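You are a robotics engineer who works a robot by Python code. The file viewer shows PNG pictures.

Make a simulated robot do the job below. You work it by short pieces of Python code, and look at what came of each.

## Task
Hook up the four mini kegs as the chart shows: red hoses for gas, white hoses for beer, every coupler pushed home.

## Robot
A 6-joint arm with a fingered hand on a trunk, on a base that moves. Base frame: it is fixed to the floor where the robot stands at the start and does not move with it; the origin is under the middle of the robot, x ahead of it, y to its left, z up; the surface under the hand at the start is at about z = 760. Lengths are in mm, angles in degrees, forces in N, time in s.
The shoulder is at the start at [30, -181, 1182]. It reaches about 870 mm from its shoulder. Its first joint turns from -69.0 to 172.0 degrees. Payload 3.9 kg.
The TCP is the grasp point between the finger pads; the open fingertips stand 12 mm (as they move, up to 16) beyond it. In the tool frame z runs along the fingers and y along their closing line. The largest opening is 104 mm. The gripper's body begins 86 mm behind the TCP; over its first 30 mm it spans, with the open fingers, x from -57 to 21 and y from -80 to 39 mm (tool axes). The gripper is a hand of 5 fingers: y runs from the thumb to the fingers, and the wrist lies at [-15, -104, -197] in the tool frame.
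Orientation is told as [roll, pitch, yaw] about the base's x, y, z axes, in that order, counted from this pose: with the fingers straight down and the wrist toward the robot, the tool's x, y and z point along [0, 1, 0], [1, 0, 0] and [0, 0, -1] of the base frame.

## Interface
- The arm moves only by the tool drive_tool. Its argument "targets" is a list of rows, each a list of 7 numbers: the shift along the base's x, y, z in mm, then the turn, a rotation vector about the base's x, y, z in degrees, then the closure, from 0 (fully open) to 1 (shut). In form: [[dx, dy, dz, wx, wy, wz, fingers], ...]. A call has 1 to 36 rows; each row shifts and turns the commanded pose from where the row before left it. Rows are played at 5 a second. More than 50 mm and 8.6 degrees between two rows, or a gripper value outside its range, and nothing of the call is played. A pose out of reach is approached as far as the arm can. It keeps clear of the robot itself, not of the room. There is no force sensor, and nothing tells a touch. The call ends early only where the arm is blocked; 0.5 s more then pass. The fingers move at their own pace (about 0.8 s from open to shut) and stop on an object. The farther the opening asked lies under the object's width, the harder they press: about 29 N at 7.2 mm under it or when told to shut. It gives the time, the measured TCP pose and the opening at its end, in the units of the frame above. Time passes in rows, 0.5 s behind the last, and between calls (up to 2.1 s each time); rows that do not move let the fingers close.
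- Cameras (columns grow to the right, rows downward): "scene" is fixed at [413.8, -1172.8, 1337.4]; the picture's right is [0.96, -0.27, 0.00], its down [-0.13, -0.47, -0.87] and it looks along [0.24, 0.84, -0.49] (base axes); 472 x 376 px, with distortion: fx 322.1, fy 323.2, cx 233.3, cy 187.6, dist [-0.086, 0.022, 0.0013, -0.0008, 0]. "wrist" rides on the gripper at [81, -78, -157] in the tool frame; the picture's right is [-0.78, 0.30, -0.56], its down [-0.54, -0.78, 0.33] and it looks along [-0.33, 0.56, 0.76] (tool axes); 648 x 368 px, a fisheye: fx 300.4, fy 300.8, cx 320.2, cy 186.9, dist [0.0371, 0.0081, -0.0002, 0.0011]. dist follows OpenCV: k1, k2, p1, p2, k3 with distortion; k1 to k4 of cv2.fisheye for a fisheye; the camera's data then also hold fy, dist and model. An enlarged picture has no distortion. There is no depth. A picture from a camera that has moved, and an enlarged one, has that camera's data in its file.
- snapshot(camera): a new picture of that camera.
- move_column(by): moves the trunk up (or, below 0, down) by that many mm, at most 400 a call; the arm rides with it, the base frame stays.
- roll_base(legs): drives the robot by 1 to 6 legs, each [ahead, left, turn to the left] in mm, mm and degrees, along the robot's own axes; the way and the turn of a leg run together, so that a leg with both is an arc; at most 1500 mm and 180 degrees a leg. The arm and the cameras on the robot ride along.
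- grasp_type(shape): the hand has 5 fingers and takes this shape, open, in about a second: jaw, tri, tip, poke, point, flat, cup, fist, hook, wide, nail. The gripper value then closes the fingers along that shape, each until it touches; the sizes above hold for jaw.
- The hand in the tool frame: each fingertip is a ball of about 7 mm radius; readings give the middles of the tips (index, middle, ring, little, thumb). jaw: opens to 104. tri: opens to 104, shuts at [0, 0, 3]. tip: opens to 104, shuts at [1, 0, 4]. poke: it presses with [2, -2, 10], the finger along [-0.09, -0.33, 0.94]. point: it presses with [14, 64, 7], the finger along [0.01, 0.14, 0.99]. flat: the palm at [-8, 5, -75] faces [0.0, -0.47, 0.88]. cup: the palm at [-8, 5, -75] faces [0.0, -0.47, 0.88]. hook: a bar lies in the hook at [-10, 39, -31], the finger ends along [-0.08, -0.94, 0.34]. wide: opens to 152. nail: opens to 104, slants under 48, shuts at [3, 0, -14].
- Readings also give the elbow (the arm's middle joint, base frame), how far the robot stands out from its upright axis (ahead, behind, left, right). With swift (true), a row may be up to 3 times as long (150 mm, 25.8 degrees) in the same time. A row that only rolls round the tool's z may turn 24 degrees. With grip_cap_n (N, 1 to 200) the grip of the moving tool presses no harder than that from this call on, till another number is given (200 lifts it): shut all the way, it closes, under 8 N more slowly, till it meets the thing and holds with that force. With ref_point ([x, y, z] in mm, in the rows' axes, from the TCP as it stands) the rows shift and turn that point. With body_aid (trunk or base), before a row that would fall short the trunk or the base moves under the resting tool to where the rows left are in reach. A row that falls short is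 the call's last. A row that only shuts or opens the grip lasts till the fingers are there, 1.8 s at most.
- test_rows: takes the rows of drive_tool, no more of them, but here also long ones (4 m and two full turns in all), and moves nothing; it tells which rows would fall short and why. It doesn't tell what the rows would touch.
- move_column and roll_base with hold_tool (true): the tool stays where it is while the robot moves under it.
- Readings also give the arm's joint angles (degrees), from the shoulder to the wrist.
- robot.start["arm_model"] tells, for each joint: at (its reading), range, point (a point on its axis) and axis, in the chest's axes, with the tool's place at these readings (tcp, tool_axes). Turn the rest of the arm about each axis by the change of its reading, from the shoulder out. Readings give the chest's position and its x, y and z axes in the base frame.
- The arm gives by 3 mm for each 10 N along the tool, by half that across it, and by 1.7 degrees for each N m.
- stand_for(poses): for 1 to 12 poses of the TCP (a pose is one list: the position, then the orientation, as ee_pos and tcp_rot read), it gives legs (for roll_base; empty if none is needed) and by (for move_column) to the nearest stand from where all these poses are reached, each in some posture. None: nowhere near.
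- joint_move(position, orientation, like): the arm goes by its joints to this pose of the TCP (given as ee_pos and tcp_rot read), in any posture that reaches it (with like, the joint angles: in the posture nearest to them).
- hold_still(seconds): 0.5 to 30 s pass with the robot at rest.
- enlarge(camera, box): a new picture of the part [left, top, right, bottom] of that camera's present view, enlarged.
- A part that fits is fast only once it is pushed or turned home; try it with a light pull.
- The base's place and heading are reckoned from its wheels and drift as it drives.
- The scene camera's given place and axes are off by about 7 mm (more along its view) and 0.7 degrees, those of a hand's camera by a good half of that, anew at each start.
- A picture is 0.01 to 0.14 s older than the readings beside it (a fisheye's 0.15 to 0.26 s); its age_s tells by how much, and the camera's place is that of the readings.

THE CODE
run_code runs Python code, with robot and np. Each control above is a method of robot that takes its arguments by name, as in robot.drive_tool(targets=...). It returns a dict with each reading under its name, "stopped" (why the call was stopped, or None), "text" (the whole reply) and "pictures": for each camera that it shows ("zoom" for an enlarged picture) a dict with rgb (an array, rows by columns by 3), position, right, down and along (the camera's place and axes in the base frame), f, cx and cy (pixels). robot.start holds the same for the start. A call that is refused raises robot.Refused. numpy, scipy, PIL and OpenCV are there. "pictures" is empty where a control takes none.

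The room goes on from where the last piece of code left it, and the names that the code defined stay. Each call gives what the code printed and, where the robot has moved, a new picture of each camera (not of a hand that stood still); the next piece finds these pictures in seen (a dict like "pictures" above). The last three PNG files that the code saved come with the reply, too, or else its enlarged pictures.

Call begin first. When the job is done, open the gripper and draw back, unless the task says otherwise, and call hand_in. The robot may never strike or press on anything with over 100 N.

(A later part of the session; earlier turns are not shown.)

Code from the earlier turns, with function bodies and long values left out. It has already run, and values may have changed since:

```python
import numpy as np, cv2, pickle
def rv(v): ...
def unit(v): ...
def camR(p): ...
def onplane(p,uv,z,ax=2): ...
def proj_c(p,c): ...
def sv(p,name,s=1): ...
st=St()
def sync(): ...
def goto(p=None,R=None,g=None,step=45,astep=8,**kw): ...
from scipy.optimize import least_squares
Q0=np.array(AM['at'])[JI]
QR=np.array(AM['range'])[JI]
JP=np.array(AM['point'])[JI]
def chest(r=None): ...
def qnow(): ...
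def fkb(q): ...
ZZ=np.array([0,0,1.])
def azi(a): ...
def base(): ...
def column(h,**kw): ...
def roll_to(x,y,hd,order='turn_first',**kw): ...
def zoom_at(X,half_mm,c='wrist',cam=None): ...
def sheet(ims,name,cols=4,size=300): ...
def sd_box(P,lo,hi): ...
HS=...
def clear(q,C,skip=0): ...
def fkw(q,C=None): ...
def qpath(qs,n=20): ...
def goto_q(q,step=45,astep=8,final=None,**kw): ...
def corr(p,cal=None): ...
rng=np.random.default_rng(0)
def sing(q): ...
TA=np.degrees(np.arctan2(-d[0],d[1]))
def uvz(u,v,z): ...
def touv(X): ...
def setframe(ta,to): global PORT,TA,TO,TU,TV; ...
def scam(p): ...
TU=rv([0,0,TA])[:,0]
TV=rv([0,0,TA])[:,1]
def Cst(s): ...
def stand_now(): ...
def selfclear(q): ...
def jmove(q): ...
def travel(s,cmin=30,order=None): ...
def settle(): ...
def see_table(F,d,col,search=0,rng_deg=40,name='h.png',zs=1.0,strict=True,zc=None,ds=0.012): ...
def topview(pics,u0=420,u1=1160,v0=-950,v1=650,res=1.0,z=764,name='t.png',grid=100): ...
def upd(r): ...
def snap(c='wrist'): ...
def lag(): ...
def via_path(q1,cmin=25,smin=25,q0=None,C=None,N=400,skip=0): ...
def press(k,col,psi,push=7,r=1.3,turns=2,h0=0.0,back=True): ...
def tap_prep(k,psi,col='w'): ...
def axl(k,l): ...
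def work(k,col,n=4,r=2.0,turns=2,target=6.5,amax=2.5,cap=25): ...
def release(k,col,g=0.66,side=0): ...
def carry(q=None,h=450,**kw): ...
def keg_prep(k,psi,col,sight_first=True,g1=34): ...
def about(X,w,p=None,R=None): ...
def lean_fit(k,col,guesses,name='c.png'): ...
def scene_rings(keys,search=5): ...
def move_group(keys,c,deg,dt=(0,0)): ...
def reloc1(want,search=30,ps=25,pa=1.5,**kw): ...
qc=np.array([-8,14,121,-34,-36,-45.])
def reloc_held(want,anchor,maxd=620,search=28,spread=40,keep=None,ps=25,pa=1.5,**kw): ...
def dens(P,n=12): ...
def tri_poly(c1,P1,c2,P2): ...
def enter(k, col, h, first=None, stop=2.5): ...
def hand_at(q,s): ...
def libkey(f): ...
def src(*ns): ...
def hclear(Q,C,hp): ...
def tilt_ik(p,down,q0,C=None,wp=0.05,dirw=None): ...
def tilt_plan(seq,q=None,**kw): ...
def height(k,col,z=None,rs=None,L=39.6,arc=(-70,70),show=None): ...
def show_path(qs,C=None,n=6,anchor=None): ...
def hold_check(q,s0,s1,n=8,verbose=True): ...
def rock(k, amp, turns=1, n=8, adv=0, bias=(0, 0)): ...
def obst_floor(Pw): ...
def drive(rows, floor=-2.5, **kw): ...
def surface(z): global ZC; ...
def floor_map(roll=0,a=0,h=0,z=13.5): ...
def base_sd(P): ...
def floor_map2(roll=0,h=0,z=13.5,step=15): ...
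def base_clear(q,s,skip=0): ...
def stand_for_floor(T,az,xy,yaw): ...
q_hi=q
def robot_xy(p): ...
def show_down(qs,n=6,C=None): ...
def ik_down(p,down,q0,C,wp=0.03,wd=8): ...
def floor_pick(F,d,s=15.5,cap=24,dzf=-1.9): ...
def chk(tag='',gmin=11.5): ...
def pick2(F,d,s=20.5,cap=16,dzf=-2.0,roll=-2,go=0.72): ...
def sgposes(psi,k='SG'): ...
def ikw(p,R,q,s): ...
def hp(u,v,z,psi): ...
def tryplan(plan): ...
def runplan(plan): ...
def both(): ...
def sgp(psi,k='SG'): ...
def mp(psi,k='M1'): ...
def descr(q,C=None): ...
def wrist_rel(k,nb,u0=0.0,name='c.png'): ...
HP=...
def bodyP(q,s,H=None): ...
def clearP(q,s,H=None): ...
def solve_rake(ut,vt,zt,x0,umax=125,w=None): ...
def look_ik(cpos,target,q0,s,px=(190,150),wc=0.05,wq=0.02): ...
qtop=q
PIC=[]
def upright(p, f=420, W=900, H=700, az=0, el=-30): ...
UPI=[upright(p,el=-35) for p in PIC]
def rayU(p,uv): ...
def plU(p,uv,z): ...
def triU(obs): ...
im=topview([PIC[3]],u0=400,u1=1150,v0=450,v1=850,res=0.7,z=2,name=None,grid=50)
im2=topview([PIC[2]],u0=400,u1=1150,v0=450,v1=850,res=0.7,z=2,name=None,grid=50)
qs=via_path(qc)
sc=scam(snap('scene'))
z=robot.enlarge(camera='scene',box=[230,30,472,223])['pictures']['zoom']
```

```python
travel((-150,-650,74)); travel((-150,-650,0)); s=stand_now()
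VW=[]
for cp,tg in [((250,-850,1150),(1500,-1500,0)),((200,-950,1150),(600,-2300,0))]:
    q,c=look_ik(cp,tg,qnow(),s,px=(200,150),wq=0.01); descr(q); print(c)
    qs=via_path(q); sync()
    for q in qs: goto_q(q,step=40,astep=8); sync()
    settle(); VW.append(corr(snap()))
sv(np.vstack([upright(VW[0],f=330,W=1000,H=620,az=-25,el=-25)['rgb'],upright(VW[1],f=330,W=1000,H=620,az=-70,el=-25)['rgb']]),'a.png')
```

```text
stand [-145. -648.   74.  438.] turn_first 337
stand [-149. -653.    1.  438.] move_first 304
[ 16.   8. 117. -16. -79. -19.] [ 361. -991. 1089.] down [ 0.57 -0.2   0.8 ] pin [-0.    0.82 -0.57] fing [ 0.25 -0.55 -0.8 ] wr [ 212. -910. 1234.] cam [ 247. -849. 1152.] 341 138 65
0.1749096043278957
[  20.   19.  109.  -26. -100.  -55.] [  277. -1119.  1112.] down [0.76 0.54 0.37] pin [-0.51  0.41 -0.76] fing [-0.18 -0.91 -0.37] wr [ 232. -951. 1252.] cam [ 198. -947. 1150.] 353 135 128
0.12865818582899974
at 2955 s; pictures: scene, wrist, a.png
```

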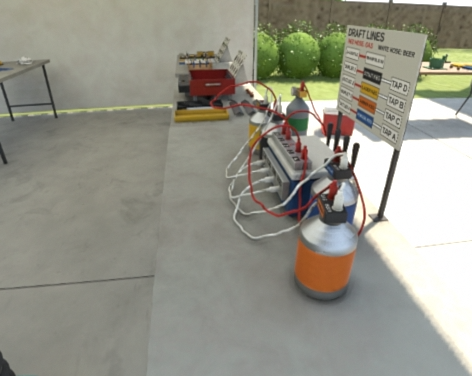

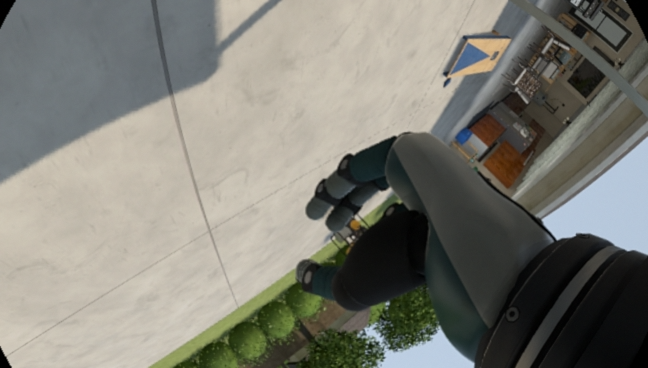

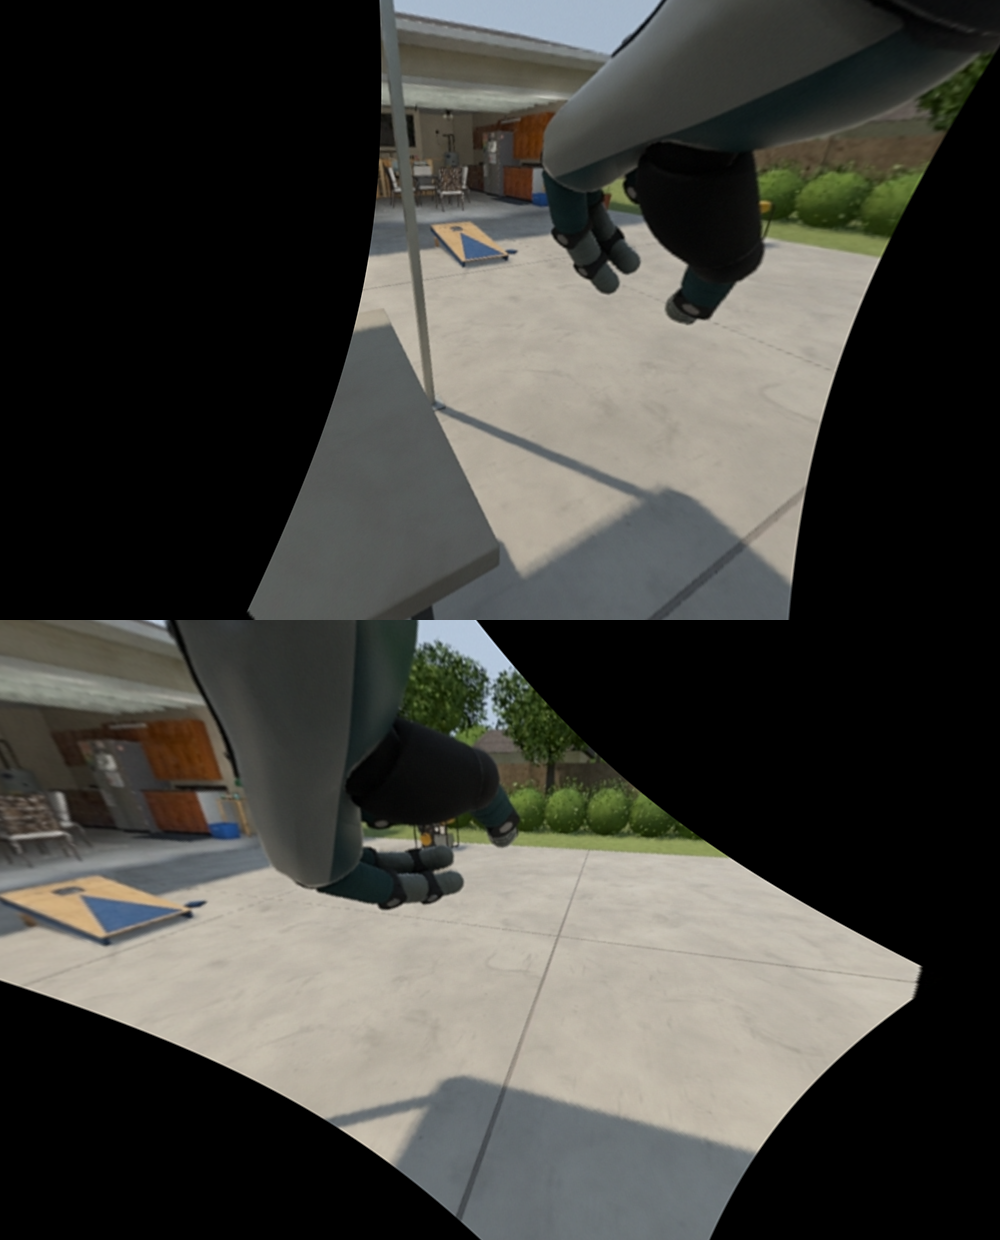

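```python
U0=upright(VW[0],f=330,W=1000,H=620,az=-25,el=-25)
def pl2(p,uv,z): d=unit((uv[0]-p['cx'])/p['f']*p['right']+(uv[1]-p['cy'])/p['f']*p['down']+p['along']); return touv(p['position']+d*(z-p['position'][2])/d[2]).round()
print('post',pl2(U0,(437,406),0),'board',pl2(U0,(466,266),0),pl2(U0,(507,261),0),'table corners',pl2(U0,(498,547),758),pl2(U0,(384,310),758))
q,c=look_ik((250,-900,1200),(1500,-1000,2100),qnow(),stand_now(),px=(200,150),wq=0.01); descr(q); print(c)
qs=via_path(q); sync()
for q in qs: goto_q(q,step=40,astep=8); sync()
settle(); VW.append(corr(snap())); U2=upright(VW[-1],f=330,W=1000,H=700,az=-10,el=25); sv(U2,'a.png')
```

```text
post [ 1569. -1116.     0.] board [ 3733. -2044.     0.] [ 3713. -2561.     0.] table corners [ 446. -942.  758.] [1143. -911.  758.]
[ 16.   7. 132.   0. -22. -86.] [ 357. -925. 1393.] down [ 0.81 -0.3  -0.5 ] pin [ 0.58 -0.03 -0.81] fing [ 0.67 -0.55  0.5 ] wr [ 168. -903. 1276.] cam [ 263. -906. 1225.] 441 55 50
3.105610410447185
at 2960 s; pictures: scene, wrist, a.png
```

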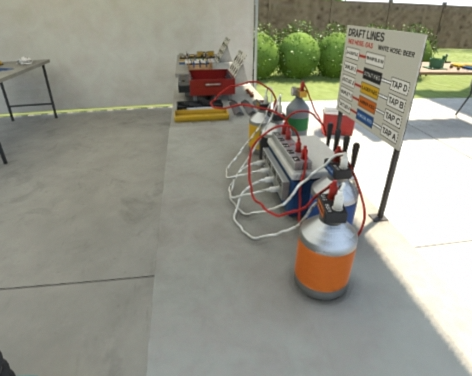

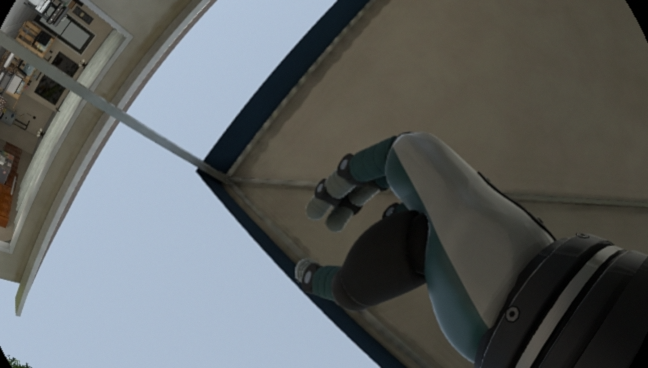

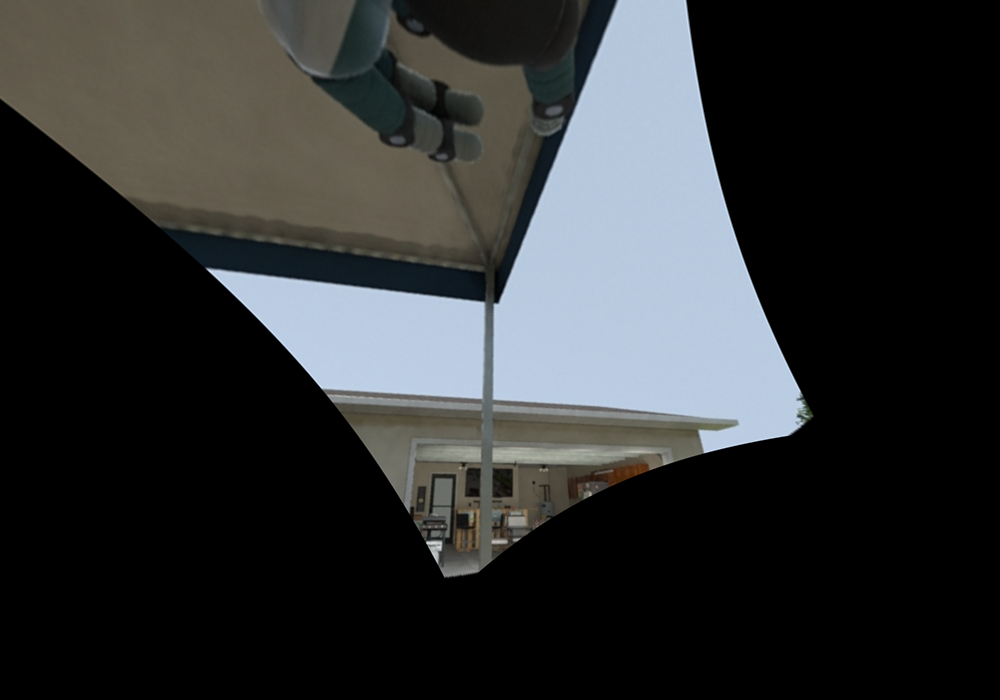

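```python
LEG2=[((483,525,0),(513,556,720)),((483,753,0),(513,785,720)),((1058,527,0),(1090,558,720)),((1018,757,0),(1050,789,720)),((483,528,180),(1090,556,250)),((483,755,180),(1052,788,250))]
HT=np.vstack([[[8,24,3,7.5],[-8,24,3,7.5],[0,-24,3,7.5]],HS[3:]])
def clearR(q,s,H=HT):
    X,r,R=bodyP(q,s,H); r=r.copy(); r[-7:]=58
    legs=np.minimum.reduce([sd_box(X,np.array(a,float),np.array(b,float)) for a,b in LEG2])-r
    top=np.minimum(sd_box(X,[425,-1000,718],[1150,630,758]),sd_box(X,[425,676,698],[1115,2500,740]))-r
    fl=(X[:,2]-r)[3:]
    Bp=(X-[s[0],s[1],0])@rv([0,0,s[2]]); bs=base_sd(Bp)-r
    return legs,top,fl,bs[:len(X)-8],X,R
def solve_pinch(T,az,x0,rev=False,wt=1.0):
    d=azi(az)*(-1 if rev else 1); e=np.cross(-ZZ,d)
    def res(x):
        q=x[:6]; s=(x[6],x[7],x[8],0); legs,top,fl,bs,X,R=clearR(q,s); m=np.minimum(q-QR[:,0],QR[:,1]-q)
        P,R=fkw(q,Cst(s)); c=touv(P+R@[0,0,4.5])
        yaw=np.degrees(R[:,1]@d); roll=np.degrees(R[:,1]@ZZ); tilt=np.degrees(np.arctan2(R[:,0]@ZZ,R[:,0]@d))
        return np.concatenate([(c-T)*2,[wt*yaw/3,wt*roll/3,wt*tilt/8],np.maximum(0,40-legs)/3,np.maximum(0,40-top)/3,np.maximum(0,10-fl)/2,np.maximum(0,40-bs)/4,np.maximum(0,12-m)/2,[max(0,1465-x[6]),max(0,26-q[2])/2,max(0,16-abs(q[4]))/2,max(0,40-selfclear(q[None])[0])/4,max(0,35-sing(q)[0])/4,max(0,-125-x[8])/2,max(0,x[8]+60)/2]])
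    return least_squares(res,x0,max_nfev=70)
def showpinch(c,x,az,rev=False):
    s=(*x[6:],0); legs,top,fl,bs,X,R=clearR(x[:6],s); d=azi(az)*(-1 if rev else 1)
    print(round(c,1),x.round(),'legs',round(legs.min()),'top',round(top.min()),'fl',round(fl.min()),'base',round(bs.min()),'sing',sing(x[:6]).round(),'yaw/roll/tilt',np.degrees([R[:,1]@d,R[:,1]@ZZ,np.arctan2(R[:,0]@ZZ,R[:,0]@d)]).round())
print('shoulder',touv(Cst((0,0,0,0))[0]+Cst((0,0,0,0))[1]@JP[1]))
for T,az,rev in [((1063,668,9),-10,False),((1063,668,9),-10,True),((1015,602,9),85,False),((1015,602,9),85,True)]:
    outs=[]
    for i in range(14):
        x0=np.r_[rng.uniform(0,40),rng.uniform(10,40),rng.uniform(25,50),rng.uniform(-150,150),rng.choice([-1,1])*rng.uniform(15,50),rng.uniform(-150,150),1480,rng.uniform(700,950),rng.uniform(-115,-80)]
        r=solve_pinch(np.array(T,float),az,x0,rev); outs.append((r.cost,r.x))
    outs.sort(key=lambda t:t[0]); print(T,az,rev)
    for c,x in outs[:3]: showpinch(c,x,az,rev)
```

```text
shoulder [ 143.69 -180.51  838.13]
(1063, 668, 9) -10 False
21.7 [  25.   15.   37.  120.   14. -109. 1465.  928.  -93.] legs 34 top 63 fl 14 base 37 sing [21.] yaw/roll/tilt [-11.  -7. -20.]
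53.4 [  28.   15.   17. -148.  -12.  158. 1473.  877. -103.] legs 34 top 50 fl 15 base 26 sing [19.] yaw/roll/tilt [-16.  -8. -17.]
58.3 [  36.   16.   20.  127.  -11. -149. 1554.  734. -126.] legs 31 top 94 fl 12 base 32 sing [4.] yaw/roll/tilt [ -7. -10. -20.]
(1063, 668, 9) -10 True
47.3 [  24.    8.   25.   -7.  -33. -157. 1465.  828.  -92.] legs 31 top 74 fl 4 base 37 sing [32.] yaw/roll/tilt [  0. -23.  16.]
53.3 [  19.   20.   24. -154.   29.   -4. 1465.  801.  -92.] legs 32 top 39 fl 3 base 40 sing [32.] yaw/roll/tilt [ -4. -25.  12.]
53.3 [  19.   20.   24. -154.   29.   -4. 1465.  801.  -92.] legs 32 top 39 fl 3 base 40 sing [32.] yaw/roll/tilt [ -4. -25.  12.]
(1015, 602, 9) 85 False
209.5 [  34.    9.   28.   33.  -34.  161. 1465.  736. -120.] legs 26 top 31 fl -3 base 83 sing [26.] yaw/roll/tilt [ 34. -35. -15.]
209.5 [  34.    9.   28.   33.  -34.  161. 1465.  736. -120.] legs 26 top 31 fl -3 base 83 sing [26.] yaw/roll/tilt [ 34. -35. -15.]
285.3 [  29.   10.   27.   18.  -20. -170. 1464.  791. -105.] legs 26 top 49 fl -6 base 65 sing [30.] yaw/roll/tilt [ 34. -40.   1.]
(1015, 602, 9) 85 True
109.5 [  29.   10.   31.   86.   16.  -47. 1465.  778. -110.] legs 23 top 45 fl 25 base 35 sing [8.] yaw/roll/tilt [32.  2. -0.]
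115.7 [  34.    8.   20.   63.   18.  -25. 1465.  778. -112.] legs 26 top 44 fl 25 base 36 sing [4.] yaw/roll/tilt [32.  3.  1.]
122.2 [  30.   12.   26.  108.   11.   -4. 1465.  761. -113.] legs 13 top 35 fl 7 base 32 sing [6.] yaw/roll/tilt [-17. -17.  29.]
at 2960 s; pictures: none, as the robot has not moved
```

```python
x=np.array([25,15,37,120,14,-109,1465,928,-93.]); C=Cst((*x[6:],0)); p,R,P,A=fkb(x[None,:6]); PW=touv(P[0]@C[1].T+C[0]); print(PW.round(),touv(fkw(x[:6],C)[0]))
print(np.linalg.norm(PW[1]-PW[2]),np.linalg.norm(PW[2]-PW[4]),np.linalg.norm(PW[1]-PW[4])); print(JP,Q0)
HF=np.array([[-8,106,-19,7],[-8,85,-38,11],[-8,60,-58,14],[-35,60,-55,20],[20,60,-55,20],[30,-20,-70,22],[-15,20,-90,40],[-15,-35,-105,42],[-15,-62,-140,48],[-15,-104,-197,58],[87,-88,-171,26],[45,-75,-155,25]],float)
def solve_far(x0,H,ctop=12,ru=50):
    def res(x):
        q=x[:6]; s=(x[6],x[7],x[8],0); X,r,R=bodyP(q,s,H); r=r.copy(); r[-7:]=ru
        legs=np.minimum.reduce([sd_box(X,np.array(a,float),np.array(b,float)) for a,b in LEG2])-r
        top=np.minimum(sd_box(X,[428,-1000,720],[1150,630,758]),sd_box(X,[428,677,700],[1115,2500,738]))-r
        m=np.minimum(q-QR[:,0],QR[:,1]-q)
        return np.concatenate([[(X[0,0]-800)/20,(X[0,1]-640)/3,(X[0,2]-8)*2],np.maximum(0,15-legs),np.maximum(0,ctop-top)*2,np.maximum(0,5-(X[1:,2]-r[1:])),np.maximum(0,6-m),[max(0,x[6]-140)]])
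    r=least_squares(res,x0,max_nfev=150); return r
for H in (HP,HF):
    outs=[]
    for i in range(12):
        x0=np.r_[rng.uniform(10,40),rng.uniform(10,30),rng.uniform(15,40),rng.uniform(-150,150),rng.uniform(-20,20),rng.uniform(-150,150),80,rng.uniform(500,700),rng.uniform(50,90)]
        r=solve_far(x0,H); outs.append((r.cost,r.x))
    outs.sort(key=lambda t:t[0])
    for c,x in outs[:3]: X,r,R=bodyP(x[:6],(*x[6:],0),H); print(round(c,1),x.round(),X[0].round())
```

```text
[[1347.  790.  838.]
 [1277.  794.  838.]
 [1192.  802.  517.]
 [1166.  779.  422.]
 [1141.  720.  216.]
 [1117.  699.  172.]] [1060.45  662.74   15.9 ]
332.33410899274253 315.81140195620344 640.7431369576174
[[  39.5 -105.8    1.6]
 [  39.5 -175.5    1.9]
 [  57.1 -506.3   28.5]
 [  98.9 -589.4   69.1]
 [ 246.2 -667.   205.3]
 [ 282.5 -667.4  164. ]] [ 42.14  91.15  51.98 -89.72  91.23 141.84]
16.0 [ 33.  16.  18.  22.  -5. 152. 108. 584.  66.] [687. 640.   8.]
17.5 [ 27.  21.  18.  43. -12. 113. 126. 519.  84.] [682. 641.   8.]
20.6 [ 33.  17.  10. -18. -12.  50. 110. 565.  70.] [672. 640.   8.]
7.3 [ 41.  10.  28.  46.  -4. 105. 111. 712.  33.] [724. 640.   8.]
7.8 [ 34.  19.  24.  65.   5. 104.  95. 609.  61.] [721. 640.   8.]
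9.4 [ 32.  17.  13.  -8. -16.  41. 110. 572.  69.] [713. 640.   8.]
at 2960 s; pictures: none, as the robot has not moved
```

```python
qs=via_path(qc); sync()
for q in qs: goto_q(q,step=40,astep=8); sync()
column(320); print(touv(st.p).round(),st.r['stands out'])
def go(u,v,hd,order='move_first'):
    s=stand_now(); n=int(np.ceil(np.hypot(u-s[0],v-s[1])/1400)) or 1
    for i in range(1,n+1):
        b=uvz(s[0]+(u-s[0])*i/n,s[1]+(v-s[1])*i/n,0); h_=TA+(hd if (i==n or order=='turn_first') else stand_now()[2])
        r=roll_to(b[0],b[1],h_,order); assert not r.get('stopped'),r['text']
    print('stand',np.round(stand_now()))
go(-250,-1800,0); go(1000,-1800,0)
```

```text
[  328. -1019.   998.] [506.0, 312.0, 284.0, 405.0]
stand [ -255. -1783.    -0.   321.]
stand [ 1021. -1794.     1.   321.]
at 2981 s; pictures: scene, wrist
```

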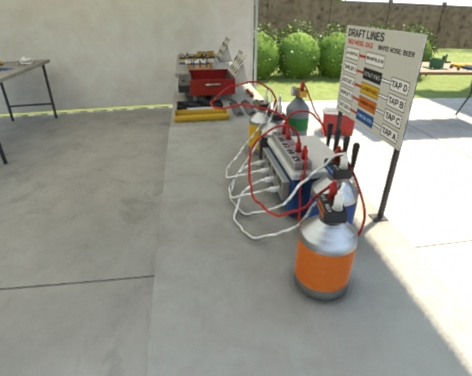

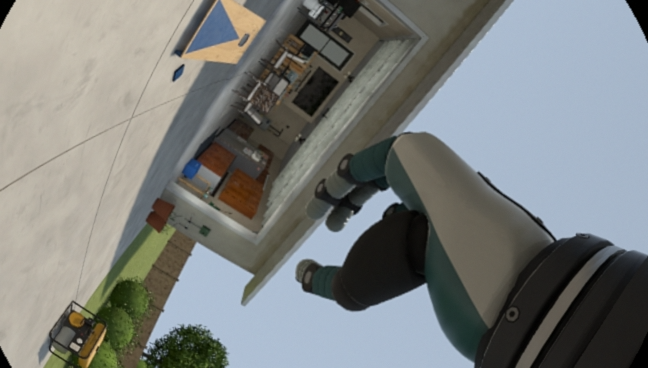

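```python
go(2300,-1800,0); go(2300,-1800,140)
q,c=look_ik((2300,-1330,1100),(1900,500,0),qnow(),stand_now(),px=(200,150),wq=0.01,wc=0.01); descr(q); print(c)
qs=via_path(q); sync()
for q in qs: goto_q(q,step=40,astep=8); sync()
settle(); VW.append(corr(snap())); U2=upright(VW[-1],f=330,W=1000,H=700,az=105,el=-25); sv(U2,'a.png')
```

```text
stand [ 2325. -1811.    -1.   321.]
stand [ 2299. -1797.   133.   321.]
[ 18.  35. 127.   4. -83. -41.] [ 2274. -1142.  1073.] down [0.88 0.09 0.46] pin [-0.08 -0.47 -0.88] fing [ 0.32  0.83 -0.46] wr [ 2311. -1331.  1186.] cam [ 2291. -1334.  1081.] 896 72 170
0.24988981741777266
at 2998 s; pictures: scene, wrist, a.png
```

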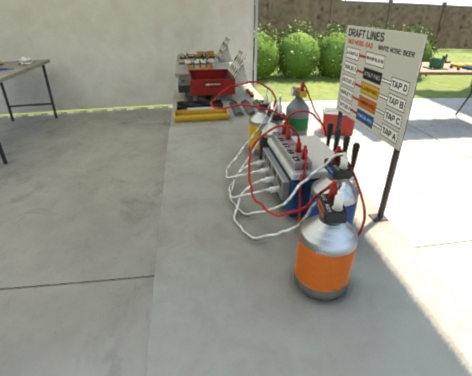

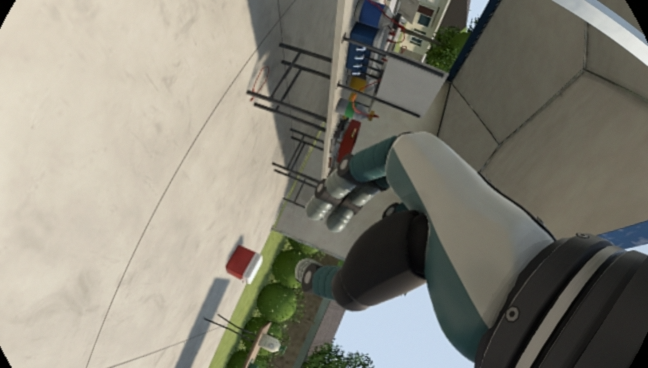

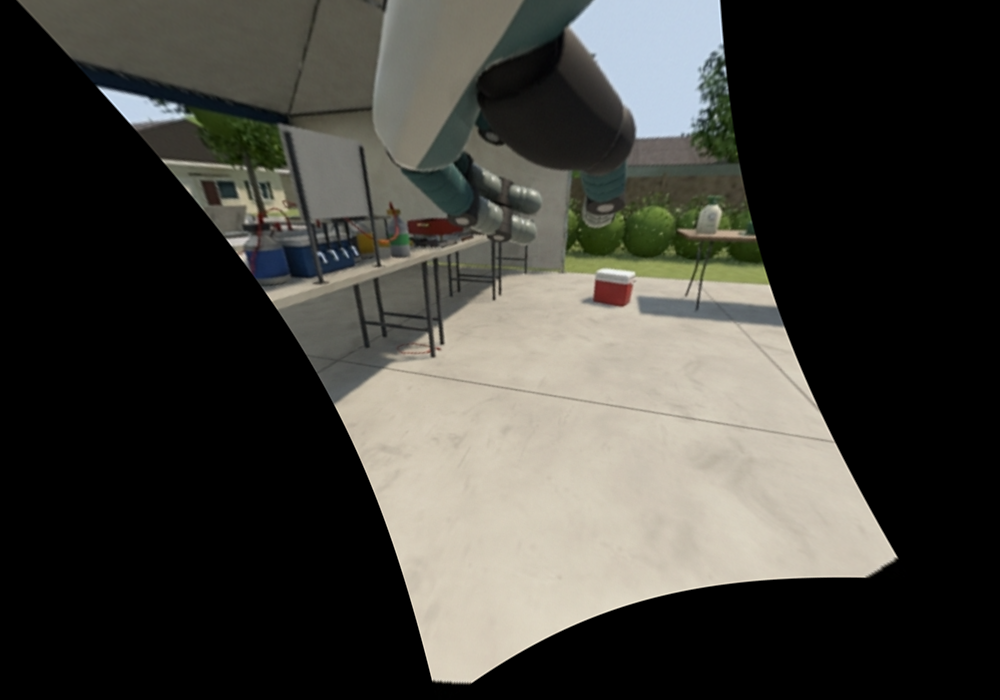

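```python
print('legs',pl2(U2,(433,356),0),pl2(U2,(366,347),0),pl2(U2,(443,345),0),'box',pl2(U2,(612,305),0))
qs=via_path(qc); sync()
for q in qs: goto_q(q,step=40,astep=8); sync()
go(2250,900,133); go(2250,900,250)
s=stand_now(); print(s)
q,c=look_ik((1850,650,900),(900,650,0),qnow(),s,px=(190,150),wq=0.01,wc=0.02); descr(q); print(c)
qs=via_path(q); sync()
for q in qs: goto_q(q,step=40,astep=8); sync()
settle(); PB=[corr(snap())]; U2=upright(PB[-1],f=500,W=1000,H=800,az=180,el=-35); sv(U2,'a.png')
```

```text
legs [1243.  667.    0.] [662. 679.   0.] [1233.  872.    0.] box [2578. 2339.    0.]
stand [2261.  889.  131.  321.]
stand [2242.  894. -115.  321.]
(np.float64(2241.700384781317), np.float64(893.7074082362172), np.float64(-115.48422013473204), 321.0)
[ 12.   8.  99. -33. -76. -31.] [1666.  658.  853.] down [0.78 0.3  0.54] pin [ 0.62  0.01 -0.78] fing [-0.7   0.47 -0.54] wr [1832.  658. 1003.] cam [1854.  655.  898.] 463 157 64
0.1361127925004149
at 3022 s; pictures: scene, wrist, a.png
```

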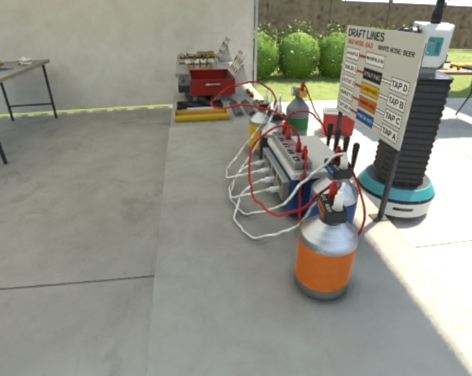

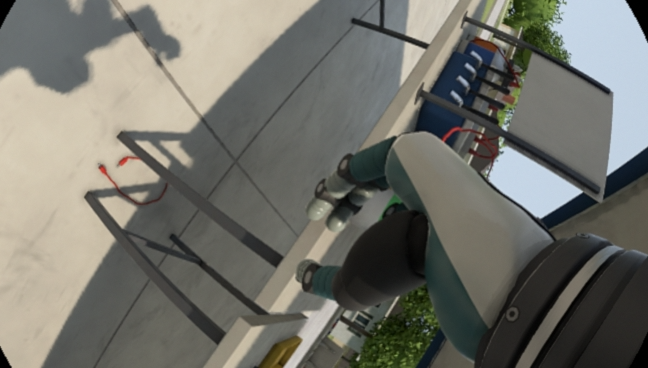

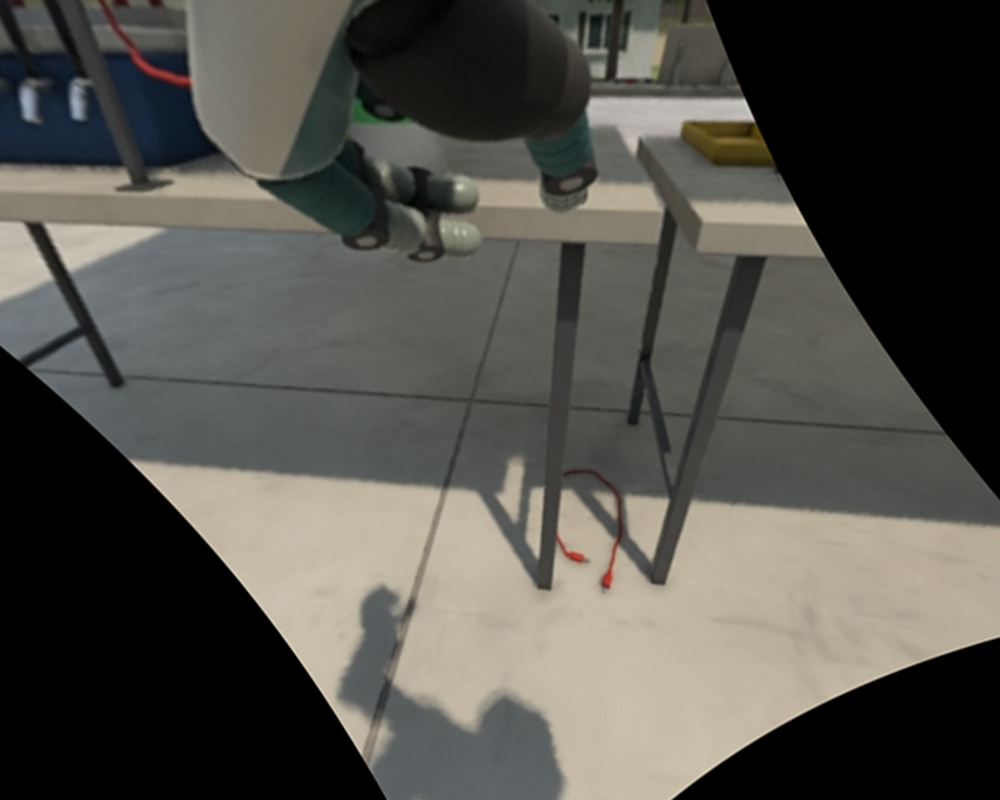

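```python
src('setframe')
def pl3(p,uv,z): d=unit((uv[0]-p['cx'])/p['f']*p['right']+(uv[1]-p['cy'])/p['f']*p['down']+p['along']); return touv(p['position']+d*(z-p['position'][2])/d[2])
def refit(meas,true):
    M=np.array(meas)[:,:2]; T=np.array(true,float)[:,:2]; Mc,Tc=M.mean(0),T.mean(0); H=(T-Tc).T@(M-Mc); a=np.degrees(np.arctan2(H[0,1]-H[1,0],H[0,0]+H[1,1]))
    ta=TA+a; to=uvz(*Mc,0)-rv([0,0,ta])@np.r_[Tc,0]; W=[uvz(*m,0) for m in M]; setframe(ta,to)
    print('dyaw',round(a,2),'shift',(Mc-Tc).round(),'res',(np.array([touv(w)[:2] for w in W])-T).round(1).tolist())
meas=[pl3(U2,uv,0) for uv in [(545,589),(659,584),(633,424),(607,582)]]; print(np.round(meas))
refit(meas[:3],[(1088,543),(1048,773),(511,769)]); T3=np.array([TU,TV,ZZ]).T
print(np.round(stand_now()), pl3(U2,(607,582),9).round(), pl3(U2,(117,386),0).round())
for n,uv,z in [('main rear edge',(100,196),758),('main rear edge',(620,210),758),('other corner',(697,222),738)]: print(n,pl3(U2,uv,z).round())
```

```text
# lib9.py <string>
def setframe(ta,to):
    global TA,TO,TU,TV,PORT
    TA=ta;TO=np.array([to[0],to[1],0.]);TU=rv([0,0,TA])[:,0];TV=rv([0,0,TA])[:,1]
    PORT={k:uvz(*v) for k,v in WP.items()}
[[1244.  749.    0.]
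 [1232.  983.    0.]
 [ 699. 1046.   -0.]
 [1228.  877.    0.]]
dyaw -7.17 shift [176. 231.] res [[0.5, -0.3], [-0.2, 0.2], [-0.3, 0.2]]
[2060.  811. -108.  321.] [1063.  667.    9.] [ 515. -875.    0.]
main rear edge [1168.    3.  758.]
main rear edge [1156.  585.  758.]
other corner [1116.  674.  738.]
at 3022 s; pictures: none, as the robot has not moved
```

```python
def clearR(q,s,H=HT):
    X,r,R=bodyP(q,s,H); r=r.copy(); r[-7:]=58
    legs=np.minimum.reduce([sd_box(X,np.array(a,float),np.array(b,float)) for a,b in LEG2])-r
    top=np.minimum(sd_box(X,[425,-1000,718],[1163,630,758]),sd_box(X,[425,674,698],[1120,2500,740]))-r
    fl=(X[:,2]-r)[3:]
    Bp=(X-[s[0],s[1],0])@rv([0,0,s[2]]); bs=base_sd(Bp)-r
    return legs,top,fl,bs[:len(X)-8],X,R
def solve_pinch(T,az,x0,umin=1440,wy=0.25,wr=0.6,wtl=0.12,smin=35,roll0=2):
    d=azi(az)
    def res(x):
        q=x[:6]; s=(x[6],x[7],x[8],0); legs,top,fl,bs,X,R=clearR(q,s); m=np.minimum(q-QR[:,0],QR[:,1]-q)
        P,R=fkw(q,Cst(s)); c=touv(P+R@[0,0,3.5])
        yaw=np.degrees(R[:,1]@d); roll=np.degrees(R[:,1]@ZZ); tilt=np.degrees(np.arctan2(R[:,0]@ZZ,R[:,0]@d))
        return np.concatenate([(c-T)*2,[wy*yaw,wr*(roll-roll0),wtl*tilt],np.maximum(0,36-legs)/3,np.maximum(0,40-top)/3,np.maximum(0,10-fl)/2,np.maximum(0,45-bs)/4,np.maximum(0,12-m)/2,[max(0,umin-x[6]),max(0,28-q[2])/2,max(0,18-abs(q[4]))/2,max(0,40-selfclear(q[None])[0])/4,max(0,smin-sing(q)[0])/4,max(0,-135-x[8])/2,max(0,x[8]+55)/2]])
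    return least_squares(res,x0,max_nfev=90)
outs=[]
for i in range(24):
    x0=np.r_[25,15,37,120,14,-109,1465,928,-93]+rng.normal(0,1,9)*[12,6,8,25,8,25,20,60,15]
    r=solve_pinch(np.array([1062,667,10.]),-10,x0); outs.append((r.cost,r.x))
outs.sort(key=lambda t:t[0])
for c,x in outs[:8]: showpinch(c,x,-10)
```

```text
23.1 [  26.   14.   36.  119.   17. -100. 1440.  962.  -89.] legs 34 top 47 fl 16 base 42 sing [22.] yaw/roll/tilt [-14.  -5. -18.]
23.1 [  26.   14.   36.  119.   17. -100. 1440.  962.  -89.] legs 34 top 47 fl 16 base 42 sing [22.] yaw/roll/tilt [-14.  -5. -18.]
23.1 [  26.   14.   36.  119.   17. -100. 1440.  962.  -89.] legs 34 top 47 fl 16 base 42 sing [22.] yaw/roll/tilt [-14.  -5. -18.]
23.1 [  26.   14.   36.  119.   17. -100. 1440.  962.  -89.] legs 34 top 47 fl 16 base 42 sing [22.] yaw/roll/tilt [-14.  -5. -18.]
23.1 [  26.   14.   36.  119.   17. -100. 1440.  962.  -89.] legs 34 top 47 fl 16 base 42 sing [22.] yaw/roll/tilt [-14.  -5. -18.]
23.1 [  26.   14.   36.  119.   17. -100. 1440.  962.  -89.] legs 34 top 47 fl 16 base 42 sing [22.] yaw/roll/tilt [-14.  -5. -18.]
23.1 [  26.   14.   36.  119.   17. -100. 1440.  962.  -89.] legs 34 top 47 fl 16 base 42 sing [22.] yaw/roll/tilt [-14.  -5. -18.]
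23.1 [  26.   14.   36.  119.   17. -100. 1440.  962.  -89.] legs 34 top 47 fl 16 base 42 sing [22.] yaw/roll/tilt [-14.  -5. -18.]
at 3022 s; pictures: none, as the robot has not moved
```

```python
xP=outs[0][1]; qP=xP[:6]; sP=(*xP[6:],0); PP,RP=fkw(qP,Cst(sP)); print(touv(PP))
q=qP
for dz in (15,30,60,100,150):
    q,e=ikw(PP+dz*ZZ,RP,q,sP); legs,top,fl,bs,X,R=clearR(q,sP); print(dz,q.round(),round(e,1),round(legs.min()),round(top.min()),round(bs.min()),sing(q).round())
go(1950,962,-89); column(440)
jmove(q_hi); print(qnow().round(),touv(st.p).round())
column(0); print(qnow().round(),touv(st.p).round(),np.round(stand_now()))
```

```text
[1062.94  666.27   13.72]
15 [  20.   16.   47.  134.   19. -114.] 0.0 32 40 49 [43.]
30 [  16.   18.   54.  143.   22. -121.] 0.0 31 35 50 [60.]
60 [  10.   20.   66.  152.   27. -128.] 0.0 27 27 54 [86.]
100 [   3.   24.   79.  159.   34. -131.] 0.0 21 13 71 [111.]
150 [  -3.   29.   93.  165.   42. -131.] 0.0 11 -12 93 [133.]
stand [1953.  968.  -89.  321.]
[ -4.  14.  64. 139.  29. -88.] [1610.  598.  626.]
[ -1.  21.  96. 145.  38. -84.] [1612.  597.  186.] [1953.  968.  -89.   -0.]
at 3039 s; pictures: scene, wrist
```

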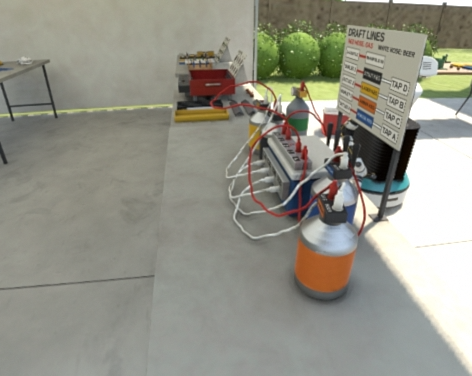

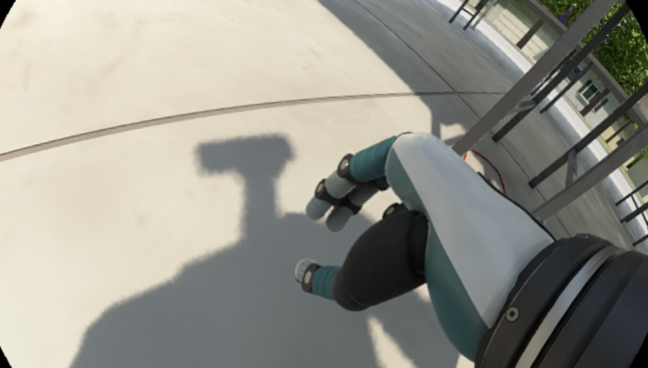

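```python
go(1720,962,-89); s=stand_now()
L=[]
for cp in [(1400,620,320),(1420,560,320),(1380,700,330)]:
    q,c=look_ik(cp,(1040,660,0),qnow(),s,px=(180,150),wq=0.008,wc=0.02); L.append((c,q)); print(round(c,2),end=' '); descr(q)
q=min(L,key=lambda t:t[0])[1]
pa=qpath([qnow(),q],15); print(min(min(a.min() for a in clearR(x,s)[:4]) for x in pa),sing(pa).min())
```

```text
stand [1717.  961.  -89.   -0.]
0.09 [ -1.  25.  99. 146.  90. -82.] [1270.  735.  235.] down [ 0.3  -0.35  0.89] pin [ 0.01 -0.95 -0.3 ] fing [-0.37  0.28 -0.89] wr [1439.  707.  377.] cam [1401.  624.  322.] 170 152 140
0.13 [  9.  18.  96. 140. 100. -86.] [1304.  694.  241.] down [ 0.31 -0.39  0.87] pin [-0.14 -0.94 -0.31] fing [-0.36  0.34 -0.87] wr [1473.  641.  377.] cam [1421.  564.  322.] 207 158 109
0.06 [-14.  34. 102. 149.  76. -76.] [1233.  783.  237.] down [ 0.29 -0.31  0.9 ] pin [ 0.23 -0.93 -0.29] fing [-0.38  0.19 -0.9 ] wr [1398.  793.  387.] cam [1382.  703.  331.] 103 145 170
83.8793972368814 115.87784952090657
at 3041 s; pictures: scene, wrist
```

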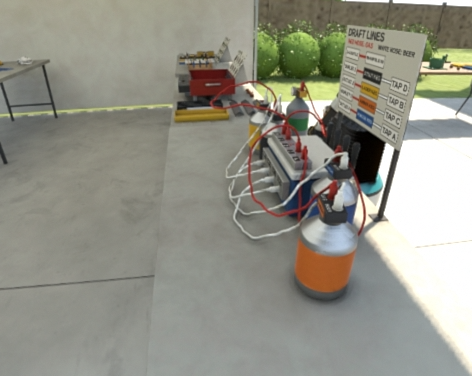

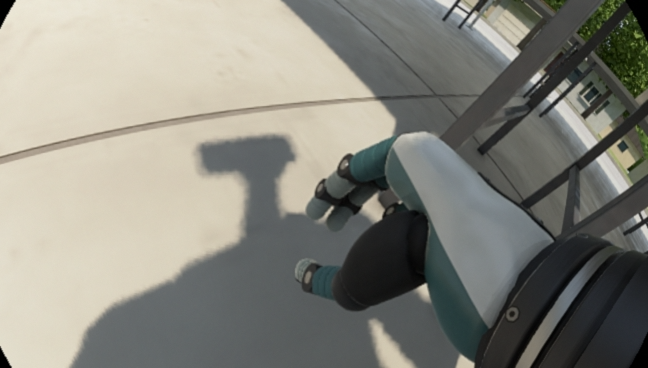

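```python
q=L[0][1]; sync(); goto_q(q,step=30,astep=6); settle(); PB.append(corr(snap()))
z=corr(zoom_at(uvz(1030,660,0),200,cam=PB[-1]))
im=topview([PB[-1],z],u0=850,u1=1200,v0=480,v1=830,res=0.35,z=0,name='t.png',grid=50)
```

```text
at 3044 s; pictures: scene, wrist, t.png
```

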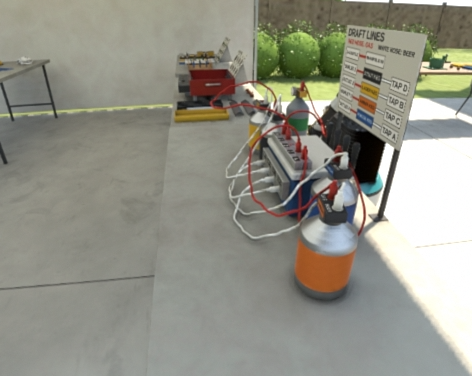

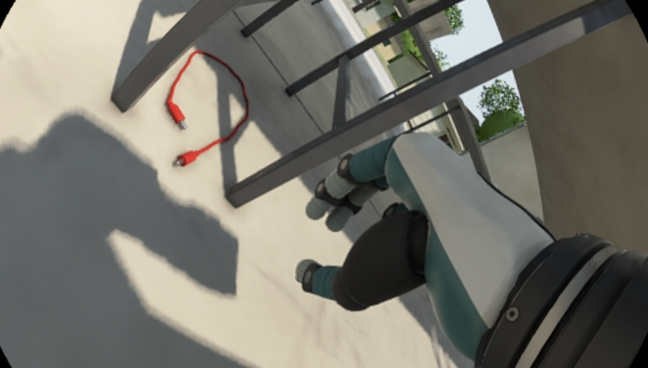

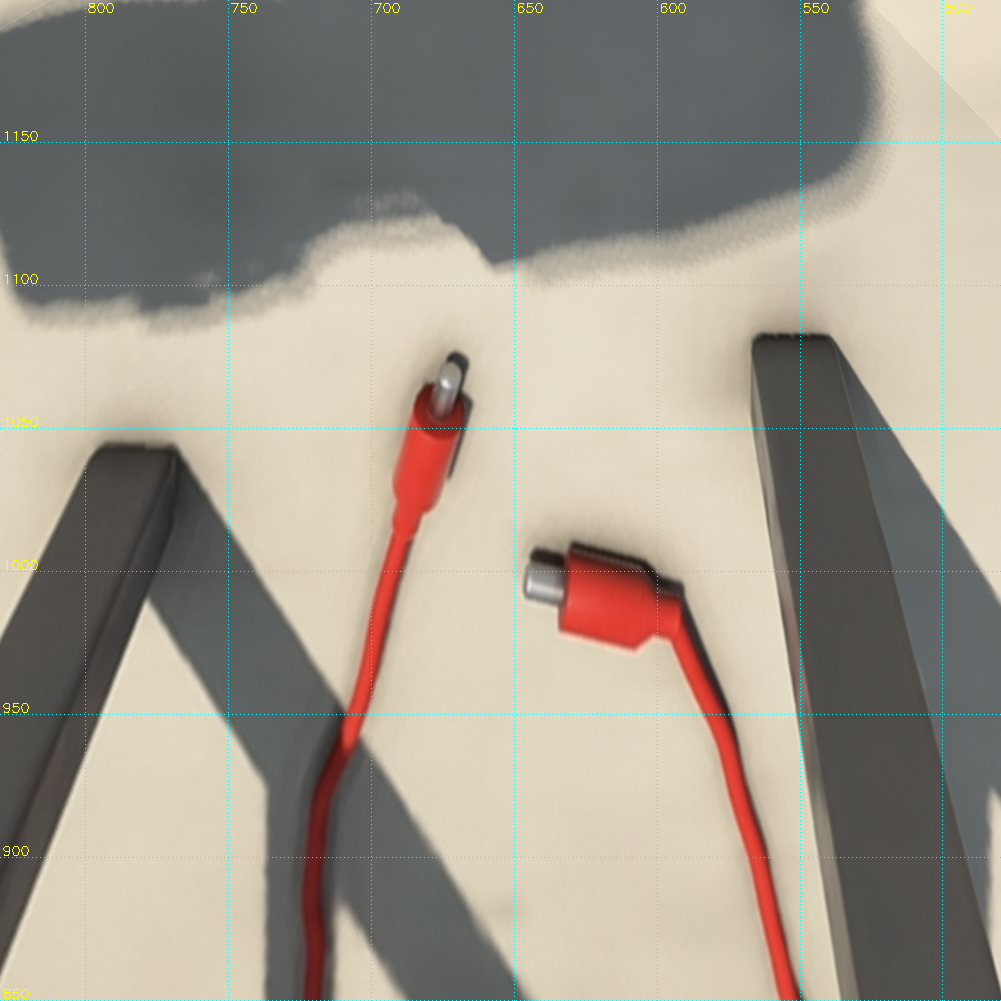

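```python
Fa=uvz(1066,675,9); da=azi(-14)
refit([(1083,552.5,0),(1044,782.5,0)],[(1088,543),(1048,773)]); T3=np.array([TU,TV,ZZ]).T
Fa,da=see_table(Fa,da,'r',search=10,rng_deg=15,zs=0.4,strict=False)
Ta=touv(Fa-15*da); aza=np.degrees(np.arctan2(da@TV,da@TU)); print(Ta,aza,np.round(stand_now()))
r=solve_pinch(np.r_[Ta[:2],10.],aza,xP); xP=r.x; showpinch(r.cost,xP,aza)
```

```text
dyaw -0.24 shift [-4. 10.] res [[-0.0, 0.1], [0.0, -0.1]]
table F [1069.9   665.74    8.23] az -16.8 dz -0.03 (102, 72, 0.072) score 0.86
[1055.54  670.07    8.65] -16.785607557226932 [1720.  954.  -89.   -0.]
20.5 [  26.   14.   36.  121.   19. -100. 1440.  956.  -90.] legs 32 top 44 fl 16 base 42 sing [24.] yaw/roll/tilt [-12.  -5. -18.]
at 3044 s; pictures: h.png
```

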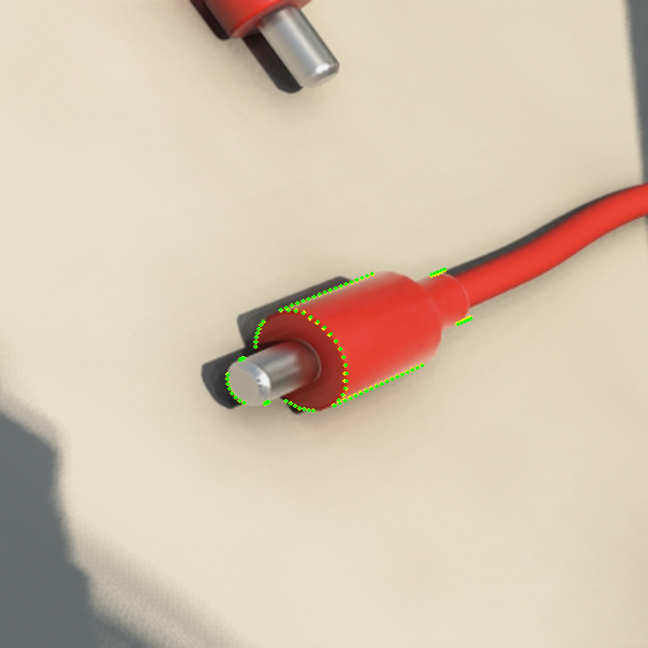

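```python
qP=xP[:6]; sP=(*xP[6:],0); PP,RP=fkw(qP,Cst(sP)); qE,e=ikw(PP+28*ZZ,RP,qP+[-8,3,15,20,4,-18],sP); print(qE.round(),e)
s=stand_now()
for t in np.linspace(0,1,8):
    si=tuple(np.array(s)*(1-t)+np.array(sP)*t); legs,top,fl,bs,X,R=clearR(qE,si); print(np.round(si),round(legs.min()),legs.argmin(),round(top.min()),round(bs.min()))
pa=qpath([qnow(),qE],15); print(min(min(a.min() for a in clearR(x,s)[:4]) for x in pa),sing(pa).min())
sync(); goto(g=0.66); qm=qE+[-8,4,20,10,8,0]; descr(qm); goto_q(qm,step=30,astep=6); sync(); goto_q(qE,step=15,astep=4); settle(); print(qnow().round(),touv(st.p))
```

```text
[  17.   17.   53.  142.   24. -118.] 0.0038214404070141266
[1720.  954.  -89.    0.] 222 11 304 54
[1680.  955.  -89.    0.] 183 11 266 54
[1640.  955.  -89.    0.] 145 11 227 54
[1600.  955.  -89.    0.] 109 11 188 54
[1560.  955.  -90.    0.] 77 11 150 54
[1520.  955.  -90.    0.] 51 11 112 54
[1480.  956.  -90.    0.] 39 11 74 54
[1440.  956.  -90.    0.] 30 13 34 54
44.15048995844256 61.88880452079189
[   9.   21.   73.  152.   32. -118.] [1346.  627.  104.] down [ 0.22 -0.01  0.97] pin [ 0.83 -0.51 -0.22] fing [-0.2   0.11 -0.97] wr [1426.  701.  298.] cam [1484.  634.  238.] 111 100 135
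[  17.   17.   54.  142.   24. -118.] [1340.39  662.71   41.6 ]
at 3050 s; pictures: scene, wrist
```

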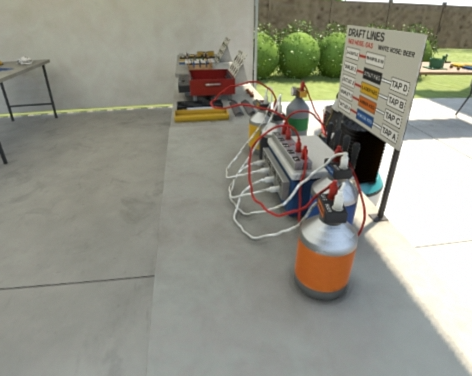

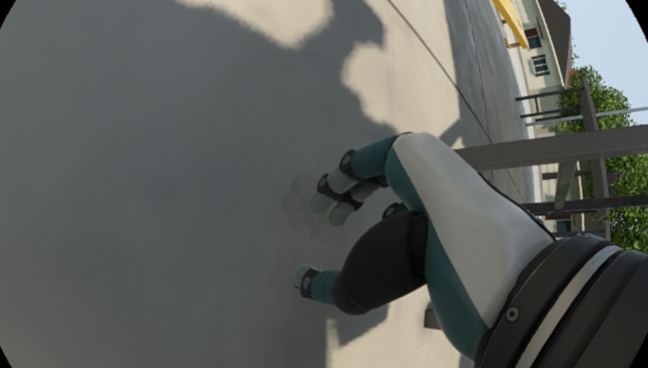

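```python
def shift_base(dw,**kw):
    b=base(); l=rv([0,0,-b[2]])@np.r_[dw[:2],0]; r=upd(robot.roll_base(legs=[[float(l[0]),float(l[1]),0]],**kw)); sync(); print('stand',np.round(stand_now(),1),'tcp',touv(st.p).round(1),r.get('stopped')); return r
print(touv(PP)); dw=PP-st.p; shift_base(dw+70*TU); settle()
c=corr(snap()); im=topview([c],u0=900,u1=1250,v0=480,v1=830,res=0.45,z=0,name='t.png',grid=50)
```

```text
[1056.45  669.23   13.68]
stand [1504.8  962.4  -88.5   -0. ] tcp [1125.7  668.4   41.3] None
at 3052 s; pictures: scene, wrist, t.png
```

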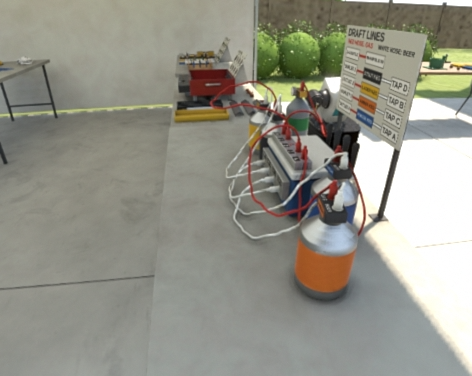

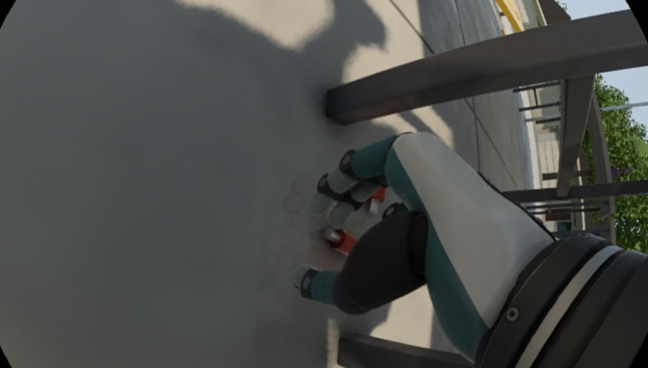

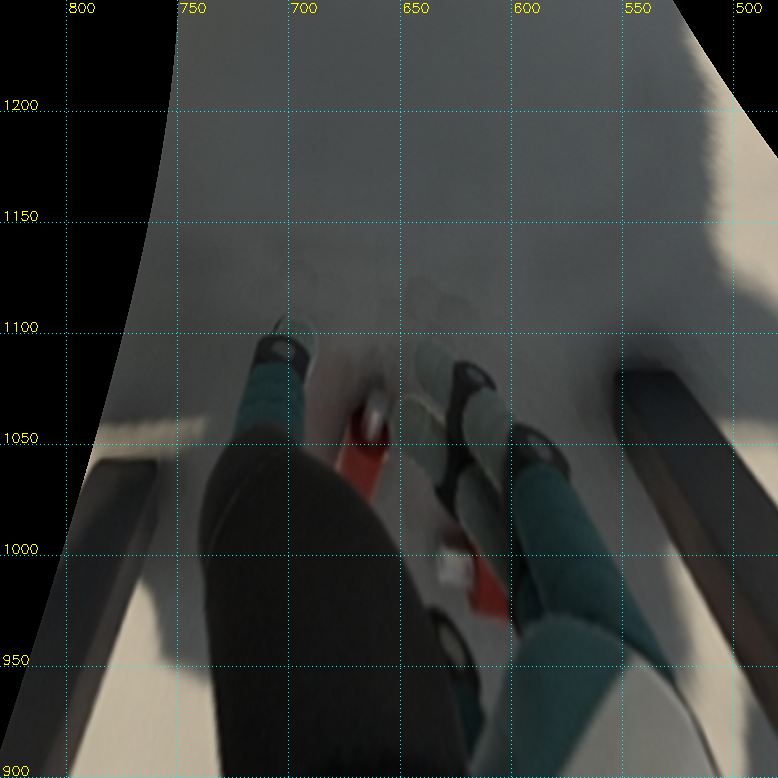

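```python
Ft_=touv(Fa); PPt=touv(PP); az_=aza
refit([(1083,540.5,0),(1043,773,0)],[(1088,543),(1048,773)]); T3=np.array([TU,TV,ZZ]).T
Fa=uvz(*Ft_); da=azi(az_); PP=uvz(*PPt)
shift_base(PP-st.p); settle()
legs,top,fl,bs,X,R=clearR(qnow(),stand_now()); print(round(legs.min()),round(top.min()))
Fa,da=see_table(Fa,da,'r',search=8,rng_deg=12,zs=0.6,strict=False)
```

```text
dyaw -0.1 shift [-5. -1.] res [[0.2, -1.2], [-0.2, 1.2]]
stand [1438.3  963.3  -88.8   -0. ] tcp [1057.2  671.    41.3] None
30 35
table F [1072.49  667.07    8.34] az -16.5 dz -0.0 (102, 93, 0.02) score 0.74
at 3054 s; pictures: scene, wrist, h.png
```

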